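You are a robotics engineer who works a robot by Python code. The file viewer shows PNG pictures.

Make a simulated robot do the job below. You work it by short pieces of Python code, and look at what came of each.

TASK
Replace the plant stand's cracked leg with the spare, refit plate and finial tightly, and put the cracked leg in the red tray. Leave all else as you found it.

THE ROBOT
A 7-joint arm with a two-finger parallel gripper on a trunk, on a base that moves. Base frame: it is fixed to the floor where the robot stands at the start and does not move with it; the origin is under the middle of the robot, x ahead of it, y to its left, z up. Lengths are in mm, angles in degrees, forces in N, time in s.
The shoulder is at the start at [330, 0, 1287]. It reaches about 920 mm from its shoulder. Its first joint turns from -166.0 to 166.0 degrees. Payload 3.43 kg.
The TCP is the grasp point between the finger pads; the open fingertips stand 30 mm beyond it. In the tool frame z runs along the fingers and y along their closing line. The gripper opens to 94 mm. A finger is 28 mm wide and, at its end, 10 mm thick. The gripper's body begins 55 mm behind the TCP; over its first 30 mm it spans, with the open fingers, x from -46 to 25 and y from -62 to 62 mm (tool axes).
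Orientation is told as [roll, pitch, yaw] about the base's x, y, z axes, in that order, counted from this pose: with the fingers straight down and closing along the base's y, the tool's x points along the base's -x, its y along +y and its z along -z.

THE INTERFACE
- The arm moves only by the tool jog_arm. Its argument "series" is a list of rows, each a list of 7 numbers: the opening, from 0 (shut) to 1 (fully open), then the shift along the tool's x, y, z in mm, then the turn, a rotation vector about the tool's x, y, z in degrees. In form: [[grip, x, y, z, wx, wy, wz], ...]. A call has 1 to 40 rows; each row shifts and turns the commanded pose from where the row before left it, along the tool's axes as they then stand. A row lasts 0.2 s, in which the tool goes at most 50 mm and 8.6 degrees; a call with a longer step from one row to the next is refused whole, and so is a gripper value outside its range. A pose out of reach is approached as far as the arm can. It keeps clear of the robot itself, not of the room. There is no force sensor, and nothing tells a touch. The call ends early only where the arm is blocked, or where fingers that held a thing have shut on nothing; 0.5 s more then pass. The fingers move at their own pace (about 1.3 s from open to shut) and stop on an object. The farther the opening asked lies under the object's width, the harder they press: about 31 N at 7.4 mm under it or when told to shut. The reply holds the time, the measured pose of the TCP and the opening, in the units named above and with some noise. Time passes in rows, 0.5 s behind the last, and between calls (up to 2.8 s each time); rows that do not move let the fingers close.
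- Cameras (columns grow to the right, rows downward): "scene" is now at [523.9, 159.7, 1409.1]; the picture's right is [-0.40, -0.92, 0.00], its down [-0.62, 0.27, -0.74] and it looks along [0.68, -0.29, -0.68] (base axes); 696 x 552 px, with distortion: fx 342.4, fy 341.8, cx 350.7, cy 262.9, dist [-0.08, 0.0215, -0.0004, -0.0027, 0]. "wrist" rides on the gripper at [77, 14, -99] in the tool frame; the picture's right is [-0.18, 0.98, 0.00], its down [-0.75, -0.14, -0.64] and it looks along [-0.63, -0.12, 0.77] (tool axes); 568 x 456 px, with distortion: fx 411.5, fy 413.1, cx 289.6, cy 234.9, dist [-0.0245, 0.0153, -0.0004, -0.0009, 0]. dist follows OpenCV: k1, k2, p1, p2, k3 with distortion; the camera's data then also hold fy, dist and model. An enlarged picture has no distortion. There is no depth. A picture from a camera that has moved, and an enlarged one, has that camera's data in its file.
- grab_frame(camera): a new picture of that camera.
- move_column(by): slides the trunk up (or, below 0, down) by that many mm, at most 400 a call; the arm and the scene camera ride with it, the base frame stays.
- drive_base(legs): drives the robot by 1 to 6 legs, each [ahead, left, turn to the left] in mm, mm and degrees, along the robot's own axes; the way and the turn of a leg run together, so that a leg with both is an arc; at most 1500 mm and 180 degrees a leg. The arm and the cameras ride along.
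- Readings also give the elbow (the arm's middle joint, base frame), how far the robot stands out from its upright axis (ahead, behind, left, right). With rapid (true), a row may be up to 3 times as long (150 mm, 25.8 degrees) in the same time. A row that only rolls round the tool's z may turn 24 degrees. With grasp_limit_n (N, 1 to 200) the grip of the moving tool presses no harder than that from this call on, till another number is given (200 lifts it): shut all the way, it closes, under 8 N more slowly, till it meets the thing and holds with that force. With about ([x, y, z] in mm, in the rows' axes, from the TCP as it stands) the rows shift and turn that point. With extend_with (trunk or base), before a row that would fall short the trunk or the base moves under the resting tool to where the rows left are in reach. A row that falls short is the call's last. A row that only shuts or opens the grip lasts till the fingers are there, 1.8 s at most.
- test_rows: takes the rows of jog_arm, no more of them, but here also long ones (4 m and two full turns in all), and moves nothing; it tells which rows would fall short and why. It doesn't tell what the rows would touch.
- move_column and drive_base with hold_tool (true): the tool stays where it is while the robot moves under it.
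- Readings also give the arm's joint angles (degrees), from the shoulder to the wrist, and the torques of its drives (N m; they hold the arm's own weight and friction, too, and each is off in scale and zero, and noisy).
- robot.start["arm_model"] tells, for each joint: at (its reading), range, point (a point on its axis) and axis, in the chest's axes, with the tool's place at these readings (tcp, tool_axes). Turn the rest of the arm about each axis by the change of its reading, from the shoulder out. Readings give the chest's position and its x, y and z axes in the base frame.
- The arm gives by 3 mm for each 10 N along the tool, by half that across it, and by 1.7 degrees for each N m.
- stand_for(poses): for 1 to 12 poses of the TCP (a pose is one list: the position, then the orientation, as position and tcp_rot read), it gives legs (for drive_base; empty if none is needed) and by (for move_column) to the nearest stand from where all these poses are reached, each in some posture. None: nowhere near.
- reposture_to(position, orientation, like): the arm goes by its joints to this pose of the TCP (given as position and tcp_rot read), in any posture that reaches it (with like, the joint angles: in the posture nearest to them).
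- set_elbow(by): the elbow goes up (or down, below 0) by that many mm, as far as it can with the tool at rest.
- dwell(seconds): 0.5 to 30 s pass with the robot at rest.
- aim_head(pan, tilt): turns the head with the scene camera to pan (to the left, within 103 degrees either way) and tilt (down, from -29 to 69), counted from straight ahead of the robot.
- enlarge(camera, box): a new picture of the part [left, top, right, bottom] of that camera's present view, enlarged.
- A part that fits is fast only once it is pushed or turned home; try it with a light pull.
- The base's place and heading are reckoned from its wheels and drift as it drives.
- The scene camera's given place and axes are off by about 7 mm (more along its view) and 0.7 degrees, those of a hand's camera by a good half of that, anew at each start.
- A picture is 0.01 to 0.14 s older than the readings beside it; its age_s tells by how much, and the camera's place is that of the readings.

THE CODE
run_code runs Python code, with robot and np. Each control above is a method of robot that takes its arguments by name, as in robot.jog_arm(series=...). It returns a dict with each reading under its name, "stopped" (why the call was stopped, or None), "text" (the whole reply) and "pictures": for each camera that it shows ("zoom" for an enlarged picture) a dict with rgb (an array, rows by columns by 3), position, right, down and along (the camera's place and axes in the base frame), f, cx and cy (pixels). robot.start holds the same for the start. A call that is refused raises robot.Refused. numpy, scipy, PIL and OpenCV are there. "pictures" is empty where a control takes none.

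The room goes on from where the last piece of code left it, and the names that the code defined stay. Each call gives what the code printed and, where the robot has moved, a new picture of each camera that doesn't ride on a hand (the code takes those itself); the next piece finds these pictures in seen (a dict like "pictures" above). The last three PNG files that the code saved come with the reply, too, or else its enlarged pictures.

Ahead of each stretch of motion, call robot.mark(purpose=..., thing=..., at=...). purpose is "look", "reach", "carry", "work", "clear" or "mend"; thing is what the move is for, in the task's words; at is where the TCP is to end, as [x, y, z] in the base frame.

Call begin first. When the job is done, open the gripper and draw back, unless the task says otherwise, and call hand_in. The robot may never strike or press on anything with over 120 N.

Request:
begin()

```text
The code runs in /workdir/runs/start0.
time: 0.0
position: [461.9, 291.4, 1200.4]
tcp_rot: [-0.1, 0.0, 0.1]
opening: 93.9
joint angles: [-126.5, 95.9, 73.0, 123.8, -104.6, -100.6, 0.3]
joint torques: [0.19, 16.65, -7.75, -2.39, -1.05, -0.1, -0.07]
elbow: [140.2, 317.2, 1336.0]
trunk travel left (down, up): [-482.0, 128.0]
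robot x, y, heading: [-2.7, 1.6, 0.2]
stands out: [556.0, 450.0, 417.0, 290.0]
chest position: [330.0, 0.3, 1285.9]
chest axes: [[1.0, 0.0, -0.0001], [0.0, 1.0, -0.0001], [0.0001, 0.0001, 1.0]]
head pan, tilt: [-23.5, 42.5]
at 0 s; pictures: scene
```

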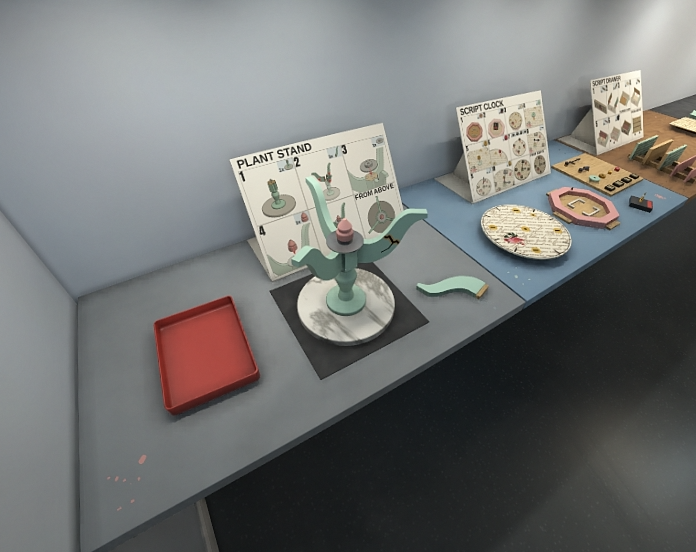

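```python
import os, json
from PIL import Image
print(robot.start.keys())
print(robot.start['text'] if 'text' in robot.start else '')
print(robot.start['arm_model'])
def show(p,name):
    Image.fromarray(np.asarray(p['rgb']).astype(np.uint8)).save(name)
r=robot.enlarge(camera='scene',box=[220,110,420,290])
print(r['pictures']['zoom']['rgb'].shape, {k:v for k,v in r['pictures']['zoom'].items() if k!='rgb'})
show(r['pictures']['zoom'],'a.png')
r=robot.enlarge(camera='scene',box=[280,160,440,350])
show(r['pictures']['zoom'],'b.png')
r=robot.enlarge(camera='scene',box=[405,250,505,320])
show(r['pictures']['zoom'],'c.png')
```

```text
dict_keys(['stopped', 'text', 'time', 'position', 'tcp_rot', 'opening', 'joint angles', 'joint torques', 'elbow', 'trunk travel left (down, up)', 'robot x, y, heading', 'stands out', 'chest position', 'chest axes', 'head pan, tilt', 'pictures', 'arm_model'])
time: 0.0
position: [461.9, 291.4, 1200.4]
tcp_rot: [-0.1, 0.0, 0.1]
opening: 93.9
joint angles: [-126.5, 95.9, 73.0, 123.8, -104.6, -100.6, 0.3]
joint torques: [0.19, 16.65, -7.75, -2.39, -1.05, -0.1, -0.07]
elbow: [140.2, 317.2, 1336.0]
trunk travel left (down, up): [-482.0, 128.0]
robot x, y, heading: [-2.7, 1.6, 0.2]
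stands out: [556.0, 450.0, 417.0, 290.0]
chest position: [330.0, 0.3, 1285.9]
chest axes: [[1.0, 0.0, -0.0001], [0.0, 1.0, -0.0001], [0.0001, 0.0001, 1.0]]
head pan, tilt: [-23.5, 42.5]
{'at': [-126.47, 95.94, 72.98, 123.79, -104.59, -100.6, 0.33], 'range': [[-164.0, 164.0], [-66.0, 124.0], [-147.0, 147.0], [2.0, 147.0], [-164.0, 164.0], [-115.0, 115.0], [-172.0, 172.0]], 'point': [[-0.1, -0.2, 100.2], [-0.1, -0.2, 0.2], [-65.9, 88.8, 11.8], [-189.9, 317.0, 49.6], [-88.4, 354.0, 78.3], [131.9, 291.0, 119.6], [132.0, 291.0, 49.6]], 'axis': [[0.0001, 0.0001, -1.0], [0.8042, 0.5944, 0.0001], [-0.5912, 0.7999, 0.1035], [0.1767, 0.2537, -0.951], [0.9828, 0.0072, 0.1845], [0.0074, -1.0, -0.0005], [0.0006, 0.0005, -1.0]], 'slides': [False, False, False, False, False, False, False], 'tcp': [132.0, 291.1, -85.4], 'tool_axes': [[-1.0, -0.0017, -0.0006], [-0.0017, 1.0, 0.0005], [0.0006, 0.0005, -1.0]]}
(549, 696, 3) {'position': array([ 523.9,  159.7, 1409.1]), 'right': array([-3.984e-01, -9.172e-01,  2.000e-04]), 'down': array([-0.6202,  0.2693, -0.7368]), 'along': array([ 0.6758, -0.2937, -0.6761]), 'f': 1020.0, 'cx': 441.1, 'cy': 467.2, 'age_s': 0.027}
at 0 s; pictures: a.png, b.png, c.png
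```

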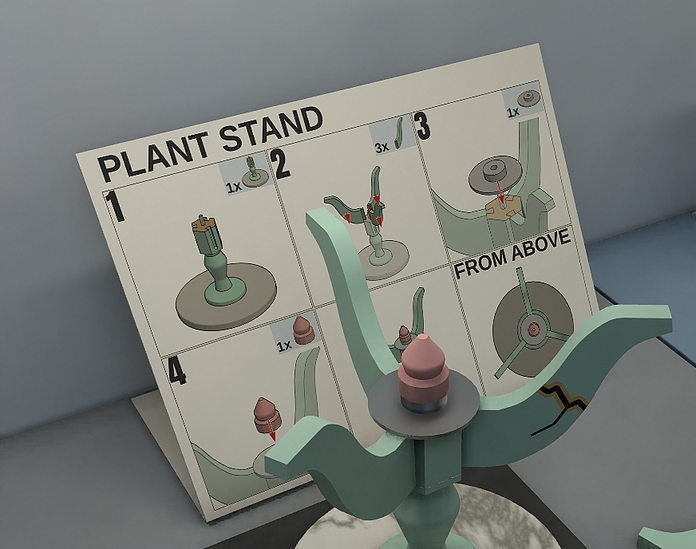

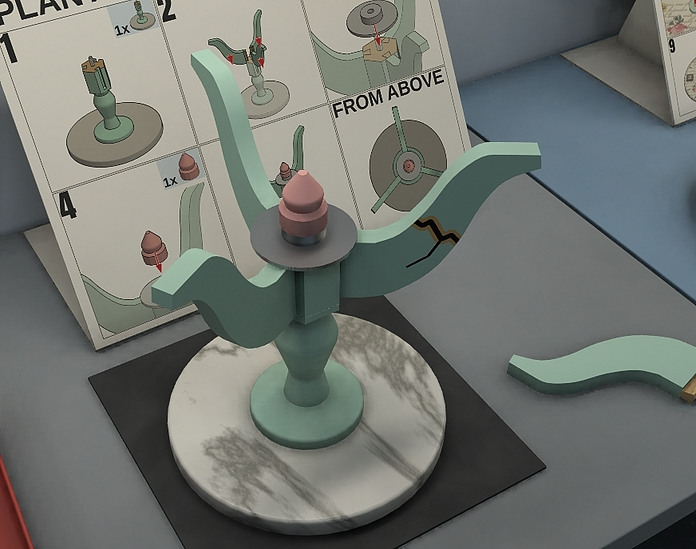

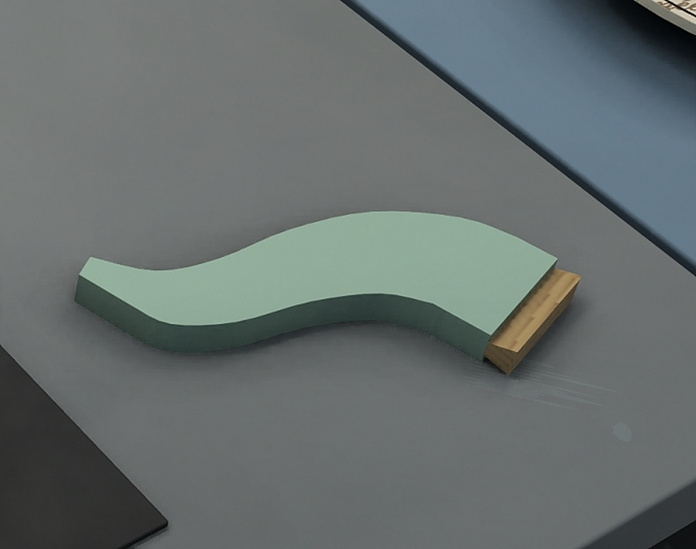

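```python
def zoom(box,name,cam='scene'):
    r=robot.enlarge(camera=cam,box=box); p=r['pictures']['zoom']; show(p,name); return p
z1=zoom([240,165,305,230],'a.png')
z2=zoom([335,135,400,200],'b.png')
z3=zoom([255,210,320,280],'c.png')
```

```text
at 0 s; pictures: a.png, b.png, c.png
```

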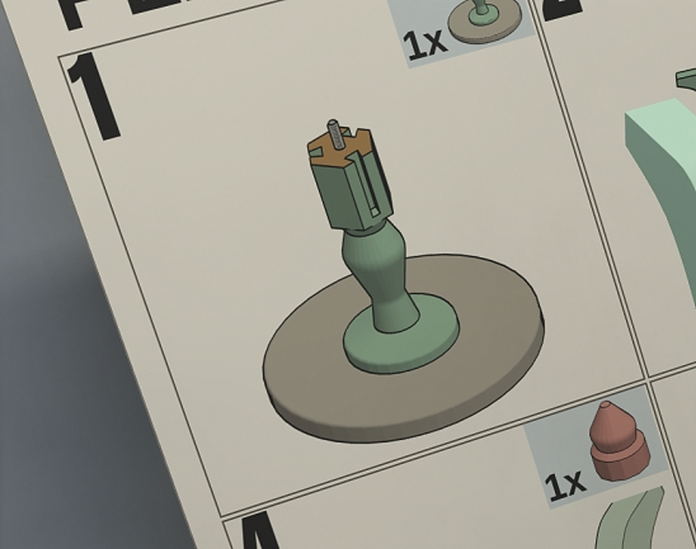

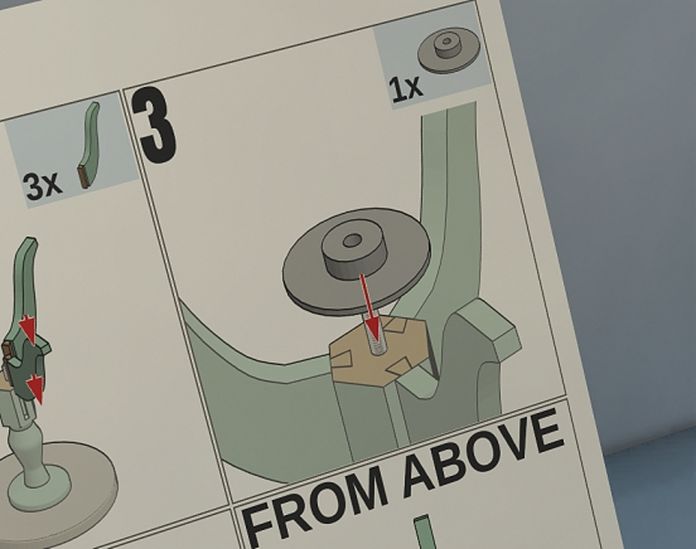

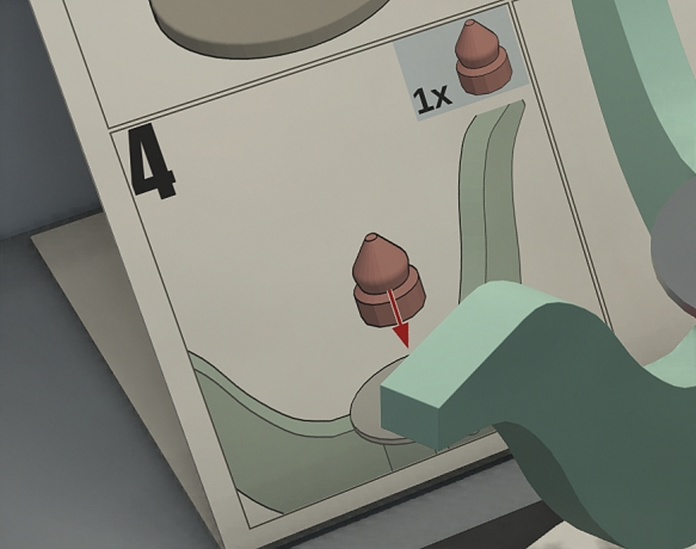

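```python
z4=zoom([310,205,385,280],'a.png')
z5=zoom([290,140,355,205],'b.png')
w=robot.grab_frame(camera='wrist'); show(w['pictures']['wrist'],'c.png'); print({k:v for k,v in w['pictures']['wrist'].items() if k!='rgb'})
print({k:v for k,v in robot.start['pictures']['scene'].items() if k!='rgb'})
```

```text
{'position': array([ 384.9,  305.4, 1300.9]), 'right': array([ 0.1816,  0.9834, -0.0013]), 'down': array([ 0.7539, -0.1384,  0.6423]), 'along': array([ 0.6315, -0.1175, -0.7665]), 'f': 411.5, 'cx': 289.6, 'cy': 234.9, 'fy': 413.1, 'dist': array([-0.0245,  0.0153, -0.0004, -0.0009,  0.    ]), 'model': 'radial', 'age_s': 0.023}
{'position': array([ 523.9,  159.7, 1409.1]), 'right': array([-3.984e-01, -9.172e-01,  2.000e-04]), 'down': array([-0.6202,  0.2693, -0.7368]), 'along': array([ 0.6758, -0.2937, -0.6761]), 'f': 342.4, 'cx': 350.7, 'cy': 262.9, 'fy': 341.8, 'dist': array([-0.08  ,  0.0215, -0.0004, -0.0027,  0.    ]), 'model': 'radial', 'age_s': 0.027}
at 0 s; pictures: a.png, b.png, c.png
```

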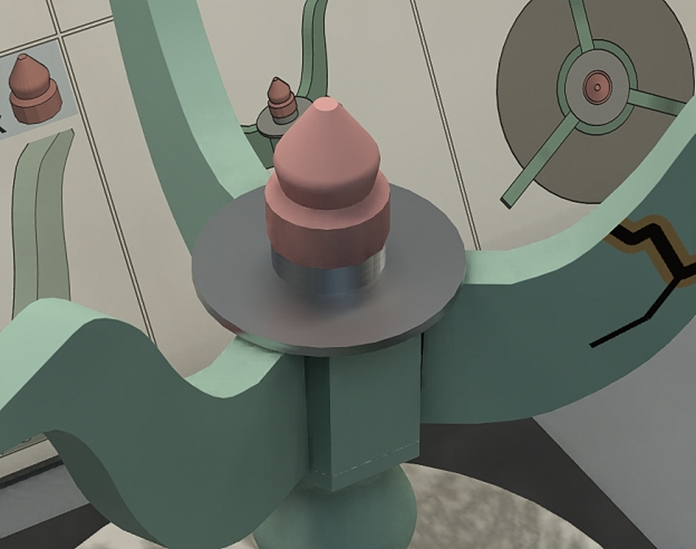

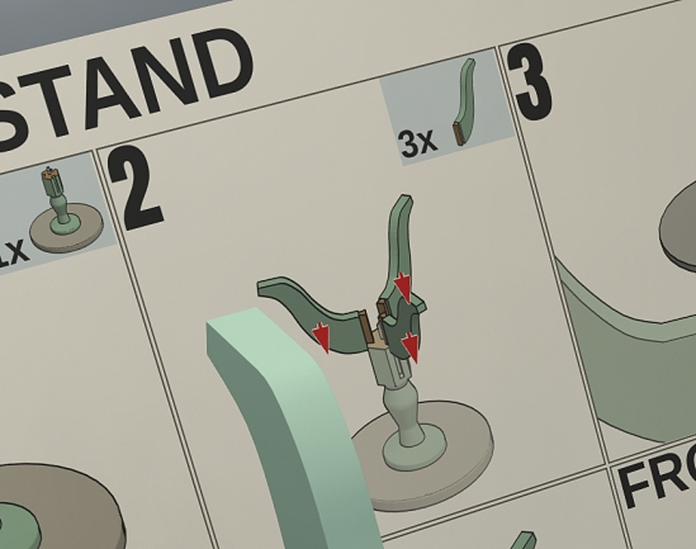

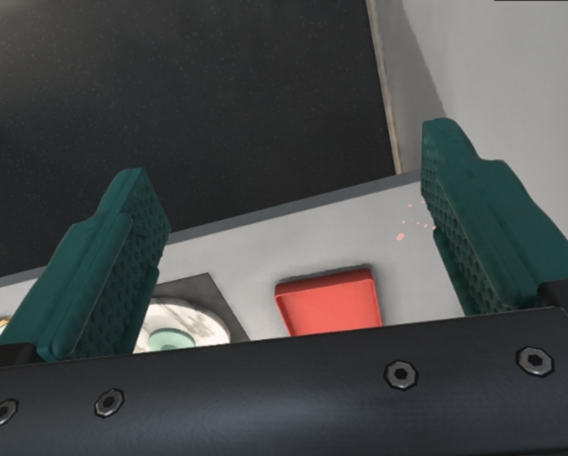

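```python
import cv2
from scipy.spatial.transform import Rotation as Rot
np.set_printoptions(precision=2,suppress=True,linewidth=160)
def camR(p):
    R=np.array([p['right'],p['down'],p['along']],float).T
    u,s,vt=np.linalg.svd(R); return u@vt
def Kd(p):
    K=np.array([[p['f'],0,p['cx']],[0,p.get('fy',p['f']),p['cy']],[0,0,1.]])
    d=np.array(p.get('dist',np.zeros(5)),float); return K,d
def ray(p,uv):
    K,d=Kd(p)
    x=cv2.undistortPoints(np.array([[uv]],float),K,d)[0,0]
    v=camR(p)@np.array([x[0],x[1],1.]); return np.array(p['position'],float),v/np.linalg.norm(v)
def onz(p,uv,z):
    o,v=ray(p,uv); return o+v*(z-o[2])/v[2]
def proj(p,P):
    K,d=Kd(p); P=np.atleast_2d(np.array(P,float))
    Q=(P-np.array(p['position']))@camR(p)
    return cv2.projectPoints(Q,np.zeros(3),np.zeros(3),K,d)[0][:,0,:]
def tri(*obs):
    A=np.zeros((3,3));b=np.zeros(3);rs=[]
    for p,uv in obs:
        o,v=ray(p,uv);M=np.eye(3)-np.outer(v,v);A+=M;b+=M@o;rs.append((o,M))
    X=np.linalg.solve(A,b); return X,[round(float(np.linalg.norm(M@(X-o))),2) for o,M in rs]
S0=robot.start['pictures']['scene']; W0=w['pictures']['wrist']
print(tri((S0,(321,379)),(W0,(208,273))))
print(tri((S0,(143,459)),(W0,(400,236))))
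zw1=zoom([130,255,270,365],'a.png','wrist')
zw2=zoom([265,190,445,345],'b.png','wrist')
zs6=zoom([90,280,340,520],'c.png')
```

```text
(array([842.02,  81.95, 815.2 ]), [0.25, 0.25])
(array([819.07, 398.6 , 814.  ]), [0.07, 0.07])
at 0 s; pictures: a.png, b.png, c.png
```

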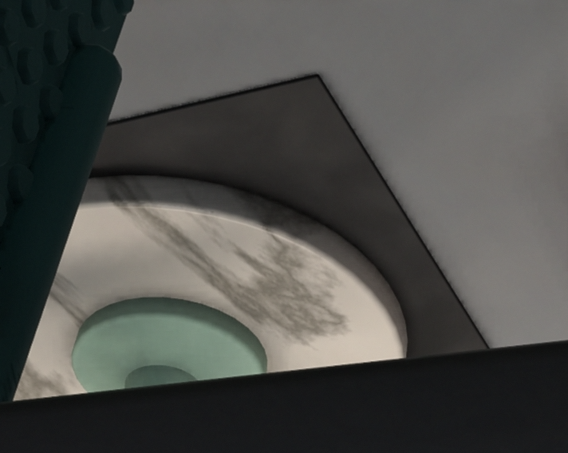

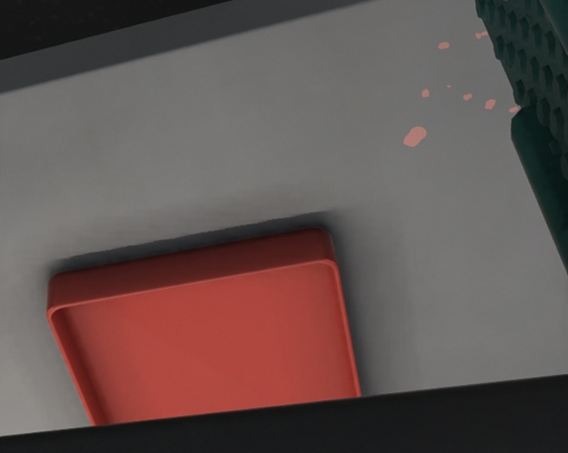

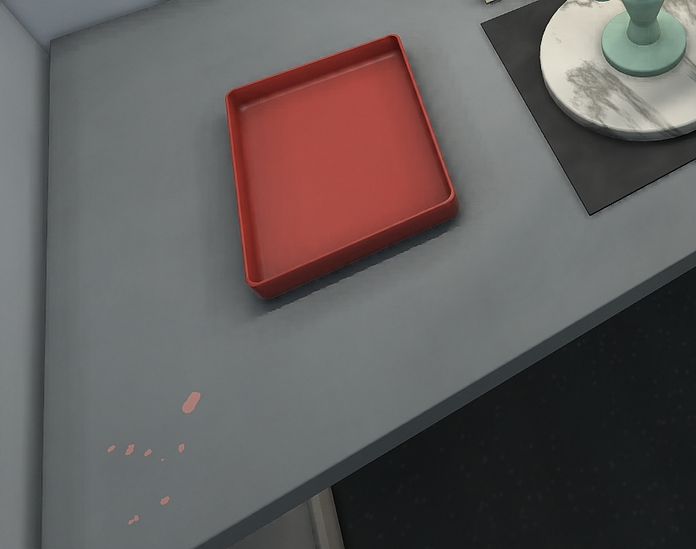

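```python
print(tri((zs6,(590,214)),(zw1,(318,75))))
for a,b in [((191,402),(415,136)),((181,447.5),(425,93)),((165,500),(444,45)),((130,449.5),(490,104))]:
    print(tri((zs6,a),(zw2,b)))
ZT=814
for n,uv in dict(mat1=(321,379),mat2=(428,321),mat3=(270,291),edge1=(205,488),edge2=(526,301),wallcorner=(77,298),wall2=(250,240),wall3=(81,540),sheetL=(272,282),sheetR=(408,240)).items():
    print(n,onz(S0,uv,ZT))
for uv in [(226,93),(399,35),(455,197),(249,287)]: print('tray',onz(zs6,uv,ZT+28))
zb=zoom([280,160,440,350],'b.png'); zc=zoom([405,250,505,320],'c.png')
for uv in [(91,257),(79,274),(557,259),(491,335),(390,211),(380,293),(160,270),(170,323)]: print('leg',onz(zc,uv,ZT+18))
for uv in [(75,301),(484,361),(508,374)]: print('legbot',onz(zc,uv,ZT))
# base disc
def circfit(P):
    A=np.c_[2*P[:,:2],np.ones(len(P))];b=(P[:,:2]**2).sum(1);s=np.linalg.lstsq(A,b,rcond=None)[0]
    r=np.sqrt(s[2]+s[0]**2+s[1]**2);return s[:2],r,np.linalg.norm(P[:,:2]-s[:2],axis=1)-r
print(circfit(np.array([onz(zb,uv,ZT+20) for uv in [(168,415),(446,410),(310,520),(400,335),(205,345),(230,500),(400,487)]])))
```

```text
(array([841.67,  82.34, 814.89]), [0.35, 0.35])
(array([817.55, 398.27, 817.24]), [0.05, 0.05])
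(array([788.8 , 403.53, 817.8 ]), [0.07, 0.07])
(array([760.5 , 412.94, 816.6 ]), [0.27, 0.27])
(array([801.54, 436.04, 818.26]), [0.18, 0.18])
mat1 [842.84  81.97 814.  ]
mat2 [ 879.01 -178.85  814.  ]
mat3 [1104.29  115.59  814.  ]
edge1 [737.94 309.21 814.  ]
edge2 [ 833.44 -423.36  814.  ]
wallcorner [1264.86  552.13  814.  ]
wall2 [1317.22  120.96  814.  ]
wall3 [736.77 481.   814.  ]
sheetL [1131.71  103.95  814.  ]
sheetR [1141.75 -282.8   814.  ]
tray [1085.75  365.66  842.  ]
tray [1095.55  200.45  842.  ]
tray [888.04 186.52 842.  ]
tray [875.36 349.53 842.  ]
leg [ 973.49 -209.49  832.  ]
leg [ 968.13 -201.34  832.  ]
leg [ 908.16 -357.52  832.  ]
leg [ 888.62 -313.41  832.  ]
leg [ 950.71 -318.97  832.  ]
leg [ 919.37 -291.11  832.  ]
leg [ 958.61 -228.05  832.  ]
leg [ 936.22 -217.46  832.  ]
legbot [ 971.27 -204.38  814.  ]
legbot [ 891.27 -318.19  814.  ]
legbot [ 883.25 -321.88  814.  ]
(array([991.41, -32.54]), np.float64(107.06033816047152), array([ 0.9 ,  0.81,  1.53,  0.34, -0.95, -0.62, -2.04]))
at 0 s; pictures: b.png, c.png
```

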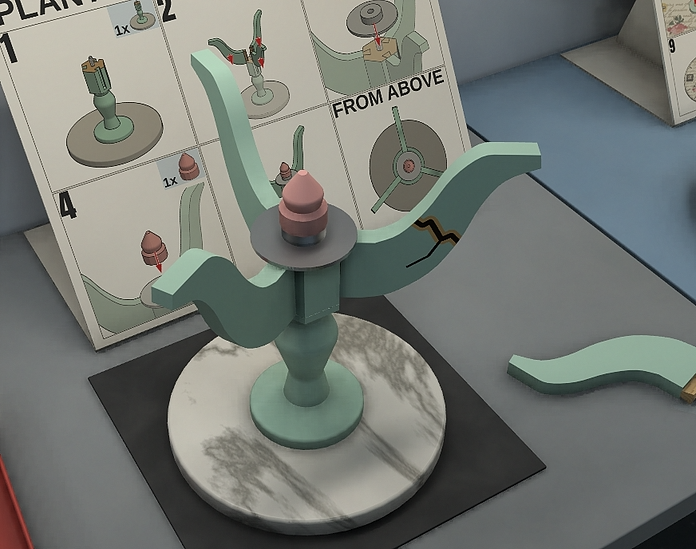

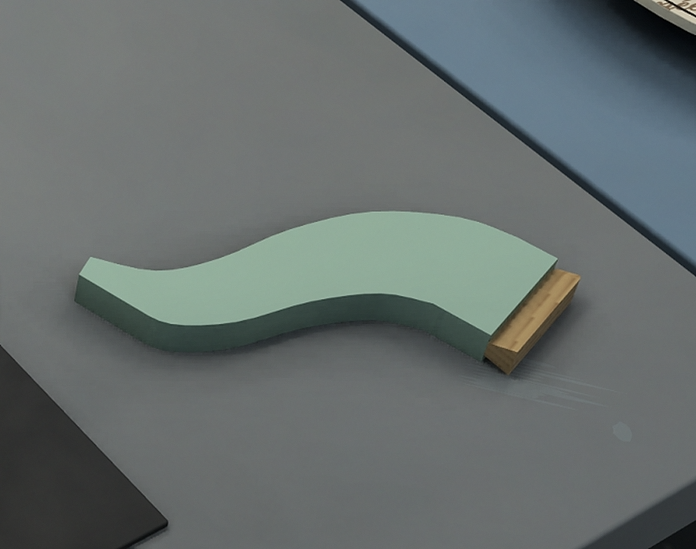

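```python
ZT=816
print(circfit(np.array([onz(zb,uv,ZT+20) for uv in [(168,415),(446,410),(310,520),(400,335),(205,345),(230,500),(400,487)]])))
AX=np.array([988,-31.])
def onaxis(p,uv,ax):
    o,v=ray(p,uv); t=np.dot(ax-o[:2],v[:2])/np.dot(v[:2],v[:2]); return o+t*v
print('tip',onaxis(z4,(326,104),AX))
print('plate c',onaxis(z4,(329,262),AX))
zp=onaxis(z4,(329,262),AX)[2]
print(circfit(np.array([onz(z4,uv,zp) for uv in [(192,262),(466,258),(330,348),(240,325),(420,323),(430,203),(230,204)]])))
for n,a,b in [('collar',(265,205),(390,205)),('bulb',(274,160),(380,160)),('boss',(273,265),(385,265))]:
    A=onaxis(z4,a,AX);B=onaxis(z4,b,AX);print(n,np.linalg.norm(A-B),(A+B)/2)
for z in [1060,1070,1080]:
    T=np.array([onz(zb,uv,z) for uv in [(540,147),(160,295),(201,52)]]); c=T.mean(0)
    print(z,c,np.linalg.norm(T-c,axis=1),np.degrees(np.arctan2(*(T-c)[:,1::-1].T)))
```

```text
(array([989.79, -31.87]), np.float64(106.68801912670972), array([ 0.89,  0.81,  1.52,  0.33, -0.95, -0.62, -2.03]))
tip [ 988.35  -30.14 1054.76]
plate c [ 988.28  -30.31 1005.35]
(array([989.82, -31.05]), np.float64(35.10711105796936), array([ 0.29,  0.15,  0.49, -0.43, -0.38,  0.  , -0.14]))
collar 31.534075499910323 [ 987.88  -29.97 1024.17]
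bulb 26.3450927024234 [ 988.01  -30.06 1038.1 ]
boss 28.848852564898507 [ 987.9   -30.15 1004.69]
1060 [1001.98  -36.44 1060.  ] [150.72 153.47 149.61] [-111.38  127.54    7.16]
1070 [ 988.28  -30.82 1070.  ] [146.41 149.07 145.33] [-111.38  127.54    7.16]
1080 [ 974.59  -25.21 1080.  ] [142.09 144.68 141.04] [-111.38  127.54    7.16]
at 0 s; pictures: none, as the robot has not moved
```

```python
for uv in [(366,0),(380,85),(395,172)]: print('floor edge',onz(W0,uv,0))
for uv in [(206,500),(218,550)]: print('floor edge S',onz(S0,uv,0))
def mosaic(cam,box,scale=6):
    W,H=(696,552) if cam=='scene' else (568,456)
    tw,th=W/scale,H/scale
    nx=max(1,int(np.ceil((box[2]-box[0]-tw)/(tw*0.8)))+1); ny=max(1,int(np.ceil((box[3]-box[1]-th)/(th*0.8)))+1)
    tiles=[]
    for y in np.linspace(box[1],max(box[1],box[3]-th),ny):
        for x in np.linspace(box[0],max(box[0],box[2]-tw),nx):
            tiles.append(robot.enlarge(camera=cam,box=[int(x),int(y),int(min(W,x+tw)),int(min(H,y+th))])['pictures']['zoom'])
    f=(342.4 if cam=='scene' else 411.5)*scale
    lo=np.min([[(0-t['cx'])/t['f'],(0-t['cy'])/t['f']] for t in tiles],0)
    hi=np.max([[(t['rgb'].shape[1]-1-t['cx'])/t['f'],(t['rgb'].shape[0]-1-t['cy'])/t['f']] for t in tiles],0)
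    cx,cy=-lo*f; w_,h_=((hi-lo)*f).astype(int)+1
    acc=np.zeros((h_,w_,3),np.float32); wt=np.zeros((h_,w_),np.float32)
    for t in tiles:
        s=f/t['f']; M=np.array([[s,0,cx-s*t['cx']],[0,s,cy-s*t['cy']]])
        hh,ww=t['rgb'].shape[:2]
        m=np.outer(np.minimum(np.arange(hh),np.arange(hh)[::-1]),np.minimum(np.arange(ww),np.arange(ww)[::-1])).astype(np.float32)
        mm=cv2.warpAffine(m,M,(w_,h_)); acc+=cv2.warpAffine(t['rgb'].astype(np.float32),M,(w_,h_),flags=cv2.INTER_CUBIC,borderMode=cv2.BORDER_REPLICATE)*mm[...,None]; wt+=mm
    out={k:np.mean([t[k] for t in tiles],0) for k in ['position','right','down','along']}
    out.update(f=f,cx=cx,cy=cy,rgb=np.clip(acc/np.maximum(wt,1e-6)[...,None],0,255).astype(np.uint8),cam=cam,sd=np.std([t['position'] for t in tiles],0),n=len(tiles))
    return out
import time
t0=time.time()
M0=mosaic('scene',[90,110,560,520],6); print(M0['rgb'].shape,M0['n'],M0['sd'],time.time()-t0)
def crop(p,c,half,name=None,k=1):
    if np.isscalar(half): half=(half,half)
    x0,y0=int(c[0]-half[0]),int(c[1]-half[1])
    M=np.array([[k,0,-k*x0],[0,k,-k*y0]],float)
    q=dict(p); q['rgb']=cv2.warpAffine(np.ascontiguousarray(p['rgb']),M,(int(2*half[0]*k),int(2*half[1]*k)),flags=cv2.INTER_CUBIC if k>=1 else cv2.INTER_AREA)
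    q['f']=p['f']*k; q['cx']=(p['cx']-x0)*k; q['cy']=(p['cy']-y0)*k
    if 'fy' in p: q['fy']=p['fy']*k
    if name: show(q,name)
    return q
q=crop(M0,proj(M0,[989,-50,980])[0],(550,480),'a.png')
print(robot.stand_for(poses=[[989,-31,1046,0,0,0],[989,-31,1120,0,0,0],[986,275,850,0,0,0],[935,-305,848,0,0,0],[818,215,850,0,0,0],[960,-100,985,0,-90,-22]])['text'])
```

```text
floor edge [653.23 472.6    0.  ]
floor edge [900.88 500.3    0.  ]
floor edge [1231.87  540.26    0.  ]
floor edge S [989.93 515.42   0.  ]
floor edge S [826.96 497.96   0.  ]
(2621, 3042, 3) 30 [0. 0. 0.] 20.776753664016724
legs: [[225.0, 0.0, 0.0]]
by: 0.0
at 0 s; pictures: scene, a.png
```

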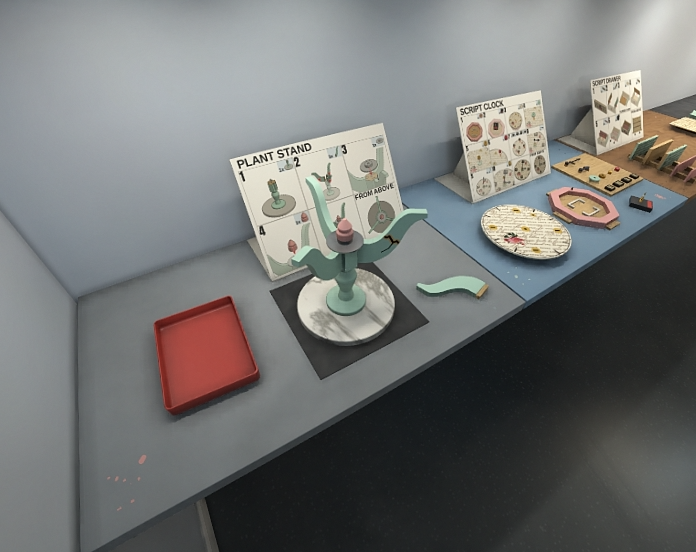

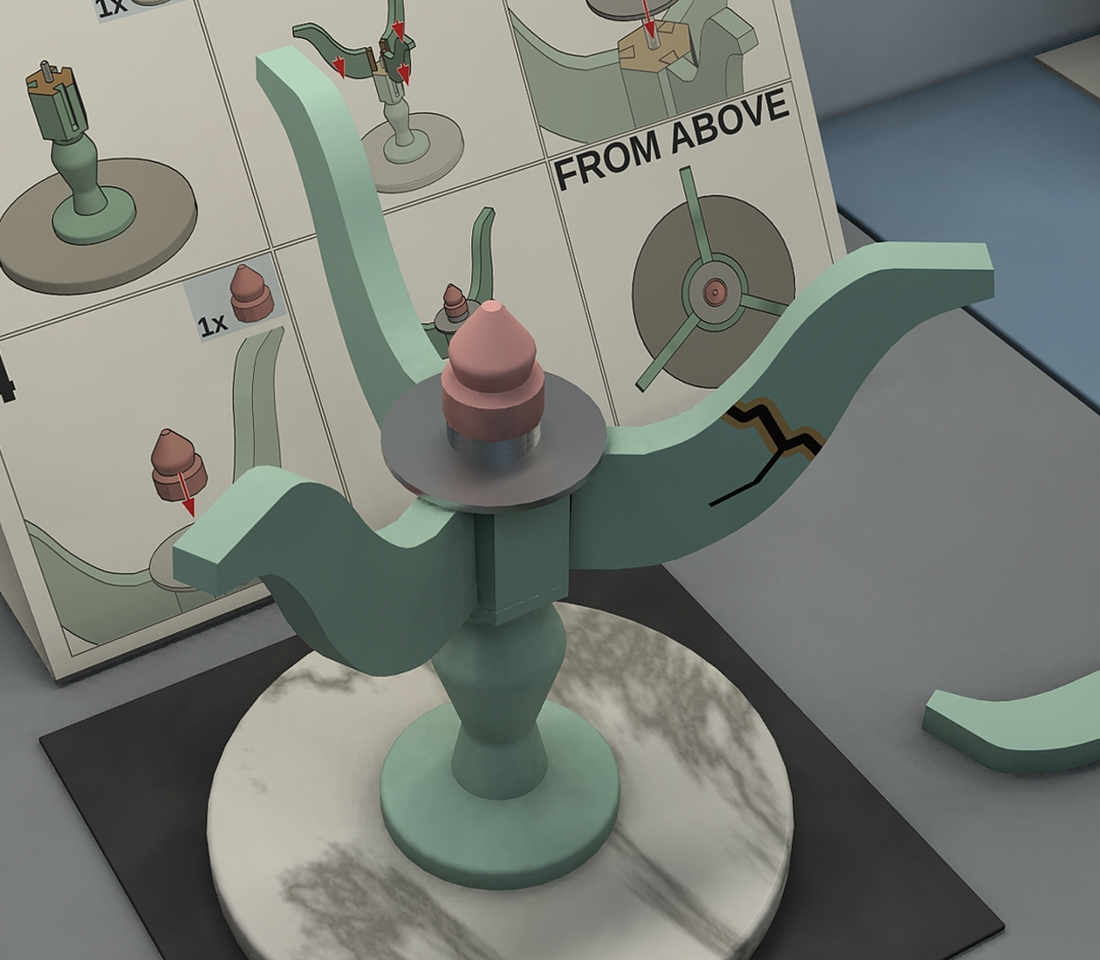

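```python
robot.mark(purpose='reach',thing='finial',at=[652,251,1200])
r=robot.drive_base(legs=[[190,-40,0]]); print(r['text'])
r=robot.aim_head(pan=-23.5,tilt=54); print(r['text'])
LAST=r
```

```text
time: 1.9
position: [652.0, 246.4, 1201.6]
tcp_rot: [0.0, 0.0, -0.1]
opening: 93.9
joint angles: [-126.4, 96.0, 73.0, 123.8, -104.6, -100.6, 0.3]
joint torques: [-0.24, 16.37, -7.83, -2.22, -1.1, -0.07, -0.02]
elbow: [327.8, 271.9, 1333.4]
trunk travel left (down, up): [-482.0, 128.0]
robot x, y, heading: [185.9, -41.4, -0.0]
stands out: [557.0, 450.0, 417.0, 323.0]
chest position: [518.2, -43.0, 1285.8]
chest axes: [[1.0, -0.0035, -0.0001], [0.0035, 1.0, -0.0003], [0.0001, 0.0003, 1.0]]
head pan, tilt: [-23.5, 42.5]
time: 3.1
position: [651.7, 246.2, 1201.7]
tcp_rot: [0.0, 0.0, -0.1]
opening: 93.9
joint angles: [-126.5, 95.9, 73.0, 123.8, -104.6, -100.6, 0.3]
joint torques: [0.29, 16.58, -7.75, -2.2, -1.05, -0.12, -0.07]
elbow: [327.8, 271.9, 1333.4]
trunk travel left (down, up): [-482.0, 128.0]
robot x, y, heading: [185.7, -41.4, -0.0]
stands out: [553.0, 450.0, 417.0, 323.0]
chest position: [517.9, -43.2, 1285.9]
chest axes: [[1.0, -0.0036, -0.0001], [0.0036, 1.0, -0.0001], [0.0001, 0.0001, 1.0]]
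head pan, tilt: [-23.5, 54.0]
at 3 s; pictures: scene
```

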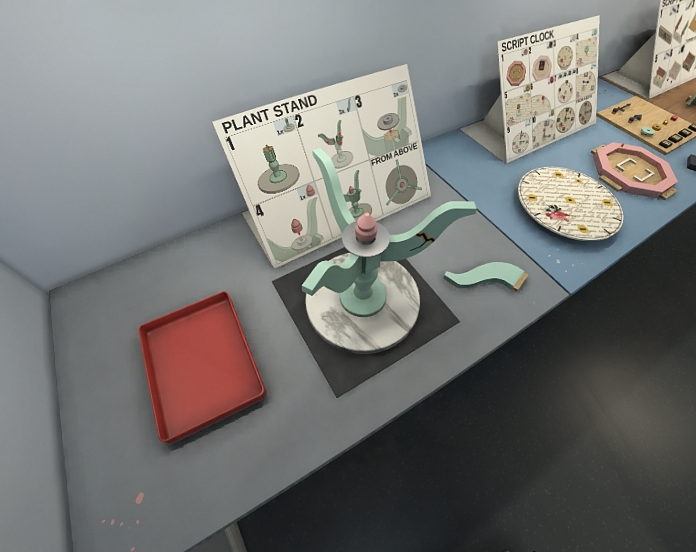

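```python
S1=seen['scene']; print({k:v for k,v in S1.items() if k!='rgb'})
M1=mosaic('scene',[90,60,600,540],6); print(M1['rgb'].shape)
q1=crop(M1,proj(M1,[989,-50,1000])[0],(620,520),'a.png')
q2=crop(M1,proj(M1,[930,-280,830])[0],(300,150),'b.png',k=2)
w=robot.grab_frame(camera='wrist'); print(w.keys()); W1=w['pictures']['wrist']; show(W1,'c.png')
```

```text
{'position': array([ 701.7,  120.1, 1392.4]), 'right': array([-0.4 , -0.92,  0.  ]), 'down': array([-0.74,  0.32, -0.59]), 'along': array([ 0.54, -0.24, -0.81]), 'f': 342.4, 'cx': 350.7, 'cy': 262.9, 'fy': 341.8, 'dist': array([-0.08,  0.02, -0.  , -0.  ,  0.  ]), 'model': 'radial', 'age_s': 0.043}
(3101, 3321, 3)
dict_keys(['stopped', 'text', 'taken', 'pictures'])
at 3 s; pictures: a.png, b.png, c.png
```

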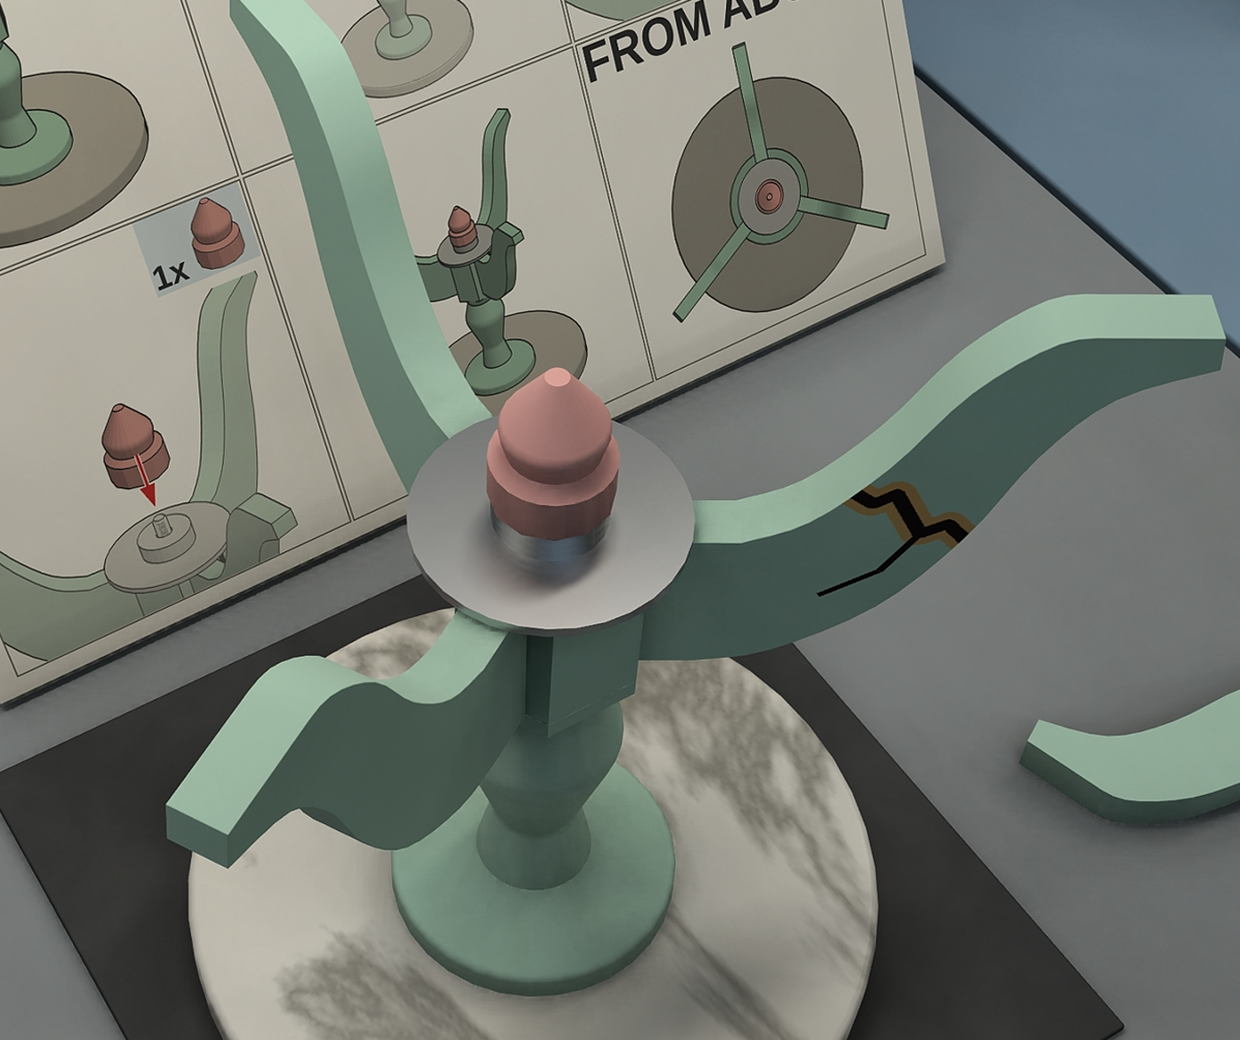

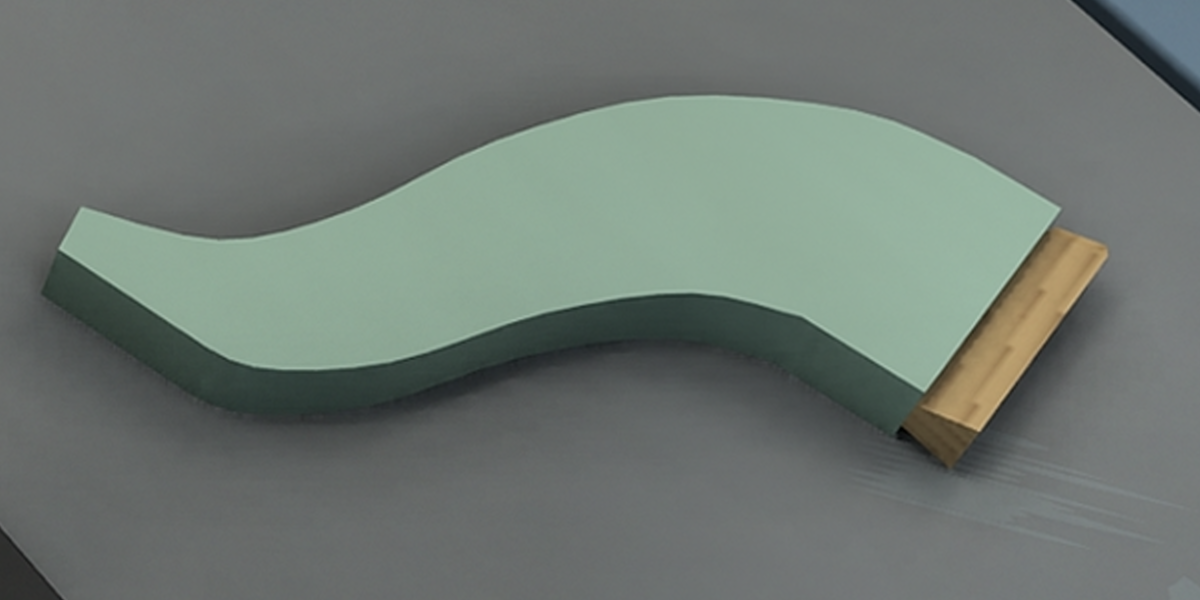

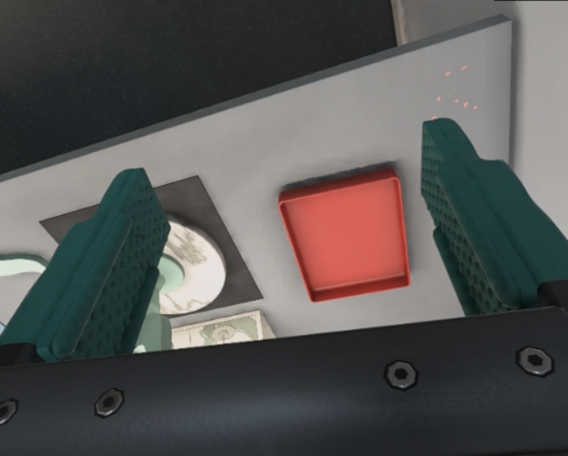

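```python
print('tip',tri((q,(492,305.5)),(q1,(557.5,377))))
for n,a,b in [('crk tip near',(993.5,270),(1225,340)),('crk tip far',(986,243),(1211,295)),('crk tip low',(993.5,297),(1220.5,369)),
              ('L tip a',(173,546),(166.5,803)),('L tip b',(218,566),(229,835)),('L tip c',(218,596),(228,868)),('mat2',(1005,927),(1124,1026)),('spare tip',(936,690),(1039,720))]:
    print(n,tri((q,a),(q1,b)))
print(tri((S1,(337,397)),(W1,(198.5,175.5))),tri((S1,(459,321)),(W1,(39,221))),tri((S1,(272,281)),(W1,(263,298))))
AM=robot.start['arm_model']
R0=np.diag([-1.,1,-1])
def Rof(rpy): return Rot.from_euler('xyz',rpy,degrees=True).as_matrix()@R0
def rpyof(R): return Rot.from_matrix(R@R0.T).as_euler('xyz',degrees=True)
def fk(qq,chest=None):
    pts=np.array(AM['point'],float); ax=np.array(AM['axis'],float); ax/=np.linalg.norm(ax,axis=1)[:,None]
    R=np.eye(3); t=np.zeros(3); P=[];A=[]
    for i in range(7):
        P.append(R@pts[i]+t);A.append(R@ax[i])
        Ri=Rot.from_rotvec(ax[i]*np.radians(qq[i]-AM['at'][i])).as_matrix()
        t=R@(pts[i]-Ri@pts[i])+t; R=R@Ri
    c=np.array(LAST['chest position']) if chest is None else chest; C=np.array(LAST['chest axes']).T
    return C@(R@np.array(AM['tcp'])+t)+c, C@R@np.array(AM['tool_axes']).T, np.array(P)@C.T+c, np.array(A)@C.T
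def ik(p,R,q0,it=30):
    qq=np.array(q0,float)
    for k in range(it):
        pp,RR,P,A=fk(qq); e=np.r_[(p-pp)/300,Rot.from_matrix(R@RR.T).as_rotvec()]
        if np.linalg.norm(e)<1e-4: break
        J=np.vstack([np.cross(A,pp-P).T/300,A.T]); d=J.T@np.linalg.solve(J@J.T+1e-4*np.eye(6),e)
        d*=min(1,0.2/np.abs(d).max()); qq+=np.degrees(d)
    return qq
print(fk(LAST['joint angles'])[0])
qq=np.array(LAST['joint angles']);p0=np.array(LAST['position'])
for s in np.linspace(0,1,6):
    qq=ik(p0+(np.array([989,-31,1120])-p0)*s,Rof([0,0,0]),qq);print(qq,fk(qq)[2][3],fk(qq)[2][4])
```

```text
tip (array([1000.39,  -35.57, 1045.78]), [0.34, 0.34])
crk tip near (array([ 935.84, -170.02, 1062.73]), [0.39, 0.39])
crk tip far (array([ 949.28, -176.09, 1062.43]), [0.35, 0.35])
crk tip low (array([ 935.39, -171.72, 1053.03]), [0.64, 0.64])
L tip a (array([ 916.57,   87.24, 1060.22]), [0.38, 0.38])
L tip b (array([ 905.44,   78.75, 1059.6 ]), [0.46, 0.46])
L tip c (array([ 903.54,   80.31, 1051.43]), [0.35, 0.35])
mat2 (array([ 883.78, -188.82,  800.32]), [0.64, 0.64])
spare tip (array([ 987.76, -221.46,  813.75]), [0.55, 0.55])
(array([847.33,  81.48, 812.75]), [1.02, 1.02]) (array([ 882.1 , -184.38,  809.22]), [0.9, 0.9]) (array([1106.7 ,  114.35,  817.4 ]), [0.23, 0.23])
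[ 650.78  247.34 1200.25]
[-126.3    96.1    72.86  123.84 -104.83 -100.62   -0.05] [ 330.16  274.91 1336.62] [ 431.95  311.03 1365.43]
[-112.4    98.45   76.63  126.66 -104.82  -95.49  -16.17] [ 413.47  309.03 1349.29] [ 523.36  314.86 1368.89]
[ -96.5   100.42   81.23  124.98 -103.55  -91.1   -29.62] [ 514.8   322.35 1358.91] [ 624.19  302.05 1369.68]
[ -80.52  101.14   85.85  119.07 -101.74  -88.18  -38.98] [ 615.9   308.63 1360.51] [ 720.99  270.78 1364.74]
[ -65.57  100.57   89.87  109.56 -100.01  -86.61  -43.91] [ 703.95  272.49 1354.28] [ 805.56  225.89 1354.52]
[-51.7   99.07  93.04  96.86 -98.66 -85.94 -44.82] [ 775.47  220.22 1342.66] [ 876.37  172.15 1340.79]
at 3 s; pictures: none, as the robot has not moved
```

```python
MW1=mosaic('wrist',[0,0,568,380],3)
CMD={'p':np.array(LAST['position'],float),'R':Rof(LAST['tcp_rot']),'g':1.0}
LOG=[]
def rows_from(poses):
    p,R=CMD['p'],CMD['R']; rows=[]
    for pp,RR,g in poses:
        rows.append([float(g)]+list(map(float,R.T@(pp-p)))+list(map(float,Rot.from_matrix(R.T@RR).as_rotvec(degrees=True)))); p,R=pp,RR
    return rows
def brief(r):
    e=np.array(r['position'])-CMD['p']; er=Rot.from_matrix(Rof(r['tcp_rot'])@CMD['R'].T).as_rotvec(degrees=True)
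    print('t',r['time'],'pos',r['position'],'rot',r['tcp_rot'],'open',r['opening'],'stopped',r['stopped'],'\n  err',e,er,'\n  q',r['joint angles'],'\n  tau',r['joint torques'],'elbow',r['elbow'],'chest',r['chest position'])
def run(poses,quiet=False,**kw):
    global LAST
    r=robot.jog_arm(series=rows_from(poses),**kw)
    CMD['p'],CMD['R'],CMD['g']=np.array(poses[-1][0],float),poses[-1][1],poses[-1][2]
    LAST=r; LOG.append(({k:v for k,v in r.items() if k!='pictures'},CMD['p'].copy(),CMD['R'].copy()))
    if not quiet: brief(r)
    if r['stopped']: print('STOPPED',r['text'])
    return r
def ease(n):
    if n<=2: return np.arange(1,n+1)/n
    v=np.ones(n); v[0]=v[-1]=0.5
    if n>=7: v[0]=v[-1]=0.35; v[1]=v[-2]=0.75
    return np.cumsum(v)/v.sum()
def seg(p1,R1=None,g=None,v=40,w=8,start=None,rv=None):
    p0,Ra,g0=start if start else (CMD['p'],CMD['R'],CMD['g'])
    p1=np.array(p1,float); g=g0 if g is None else g
    if rv is None: rv=np.zeros(3) if R1 is None else Rot.from_matrix(R1@Ra.T).as_rotvec(degrees=True)
    rv=np.array(rv,float); need=max(np.linalg.norm(p1-p0)/v,np.linalg.norm(rv)/w); n=1
    while np.diff(np.r_[0,ease(n)]).max()*need>1: n+=1
    return [(p0+(p1-p0)*s,Rot.from_rotvec(rv*s,degrees=True).as_matrix()@Ra,g) for s in ease(n)]
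P=seg([875,65,1185],rv=[0,0,-45])
P2=seg([972,-12,1155],rv=[0,0,-80],start=P[-1]); P3=seg([995,-33,1110],rv=[0,0,-75],start=P2[-1])
print(len(P),len(P2),len(P3)); print(robot.test_rows(series=rows_from(P+P2+P3))['text'])
robot.mark(purpose='reach',thing='finial',at=[995,-33,1042])
r=run(P); print(r['pictures'].keys())
MW2=mosaic('wrist',[0,0,568,380],3); show(MW2,'a.png')
```

```text
10 12 12
would fall short: row 3, 4, 5, 6, 7, 8, 9, 21 (row 3: the arm would meet the robot's body; short by 30.0 mm and 5.0 degrees; another posture of the arm reaches the last pose; with extend_with the robot looks for a place from which the rows are in reach)
t 4.1 pos [685.5, 220.1, 1198.6] rot [0.0, 0.2, -6.8] open 93.9 stopped None 
  err [-189.5  155.1   13.6] [ 0.09  0.18 38.3 ] 
  q [-120.6, 100.2, 75.7, 125.6, -106.7, -95.6, -0.5] 
  tau [0.3, 15.53, -7.26, -2.81, -1.01, -0.09, 0.01] elbow [363.9, 288.8, 1365.3] chest [518.0, -43.2, 1285.4]
dict_keys([])
at 4 s; pictures: scene, a.png
```

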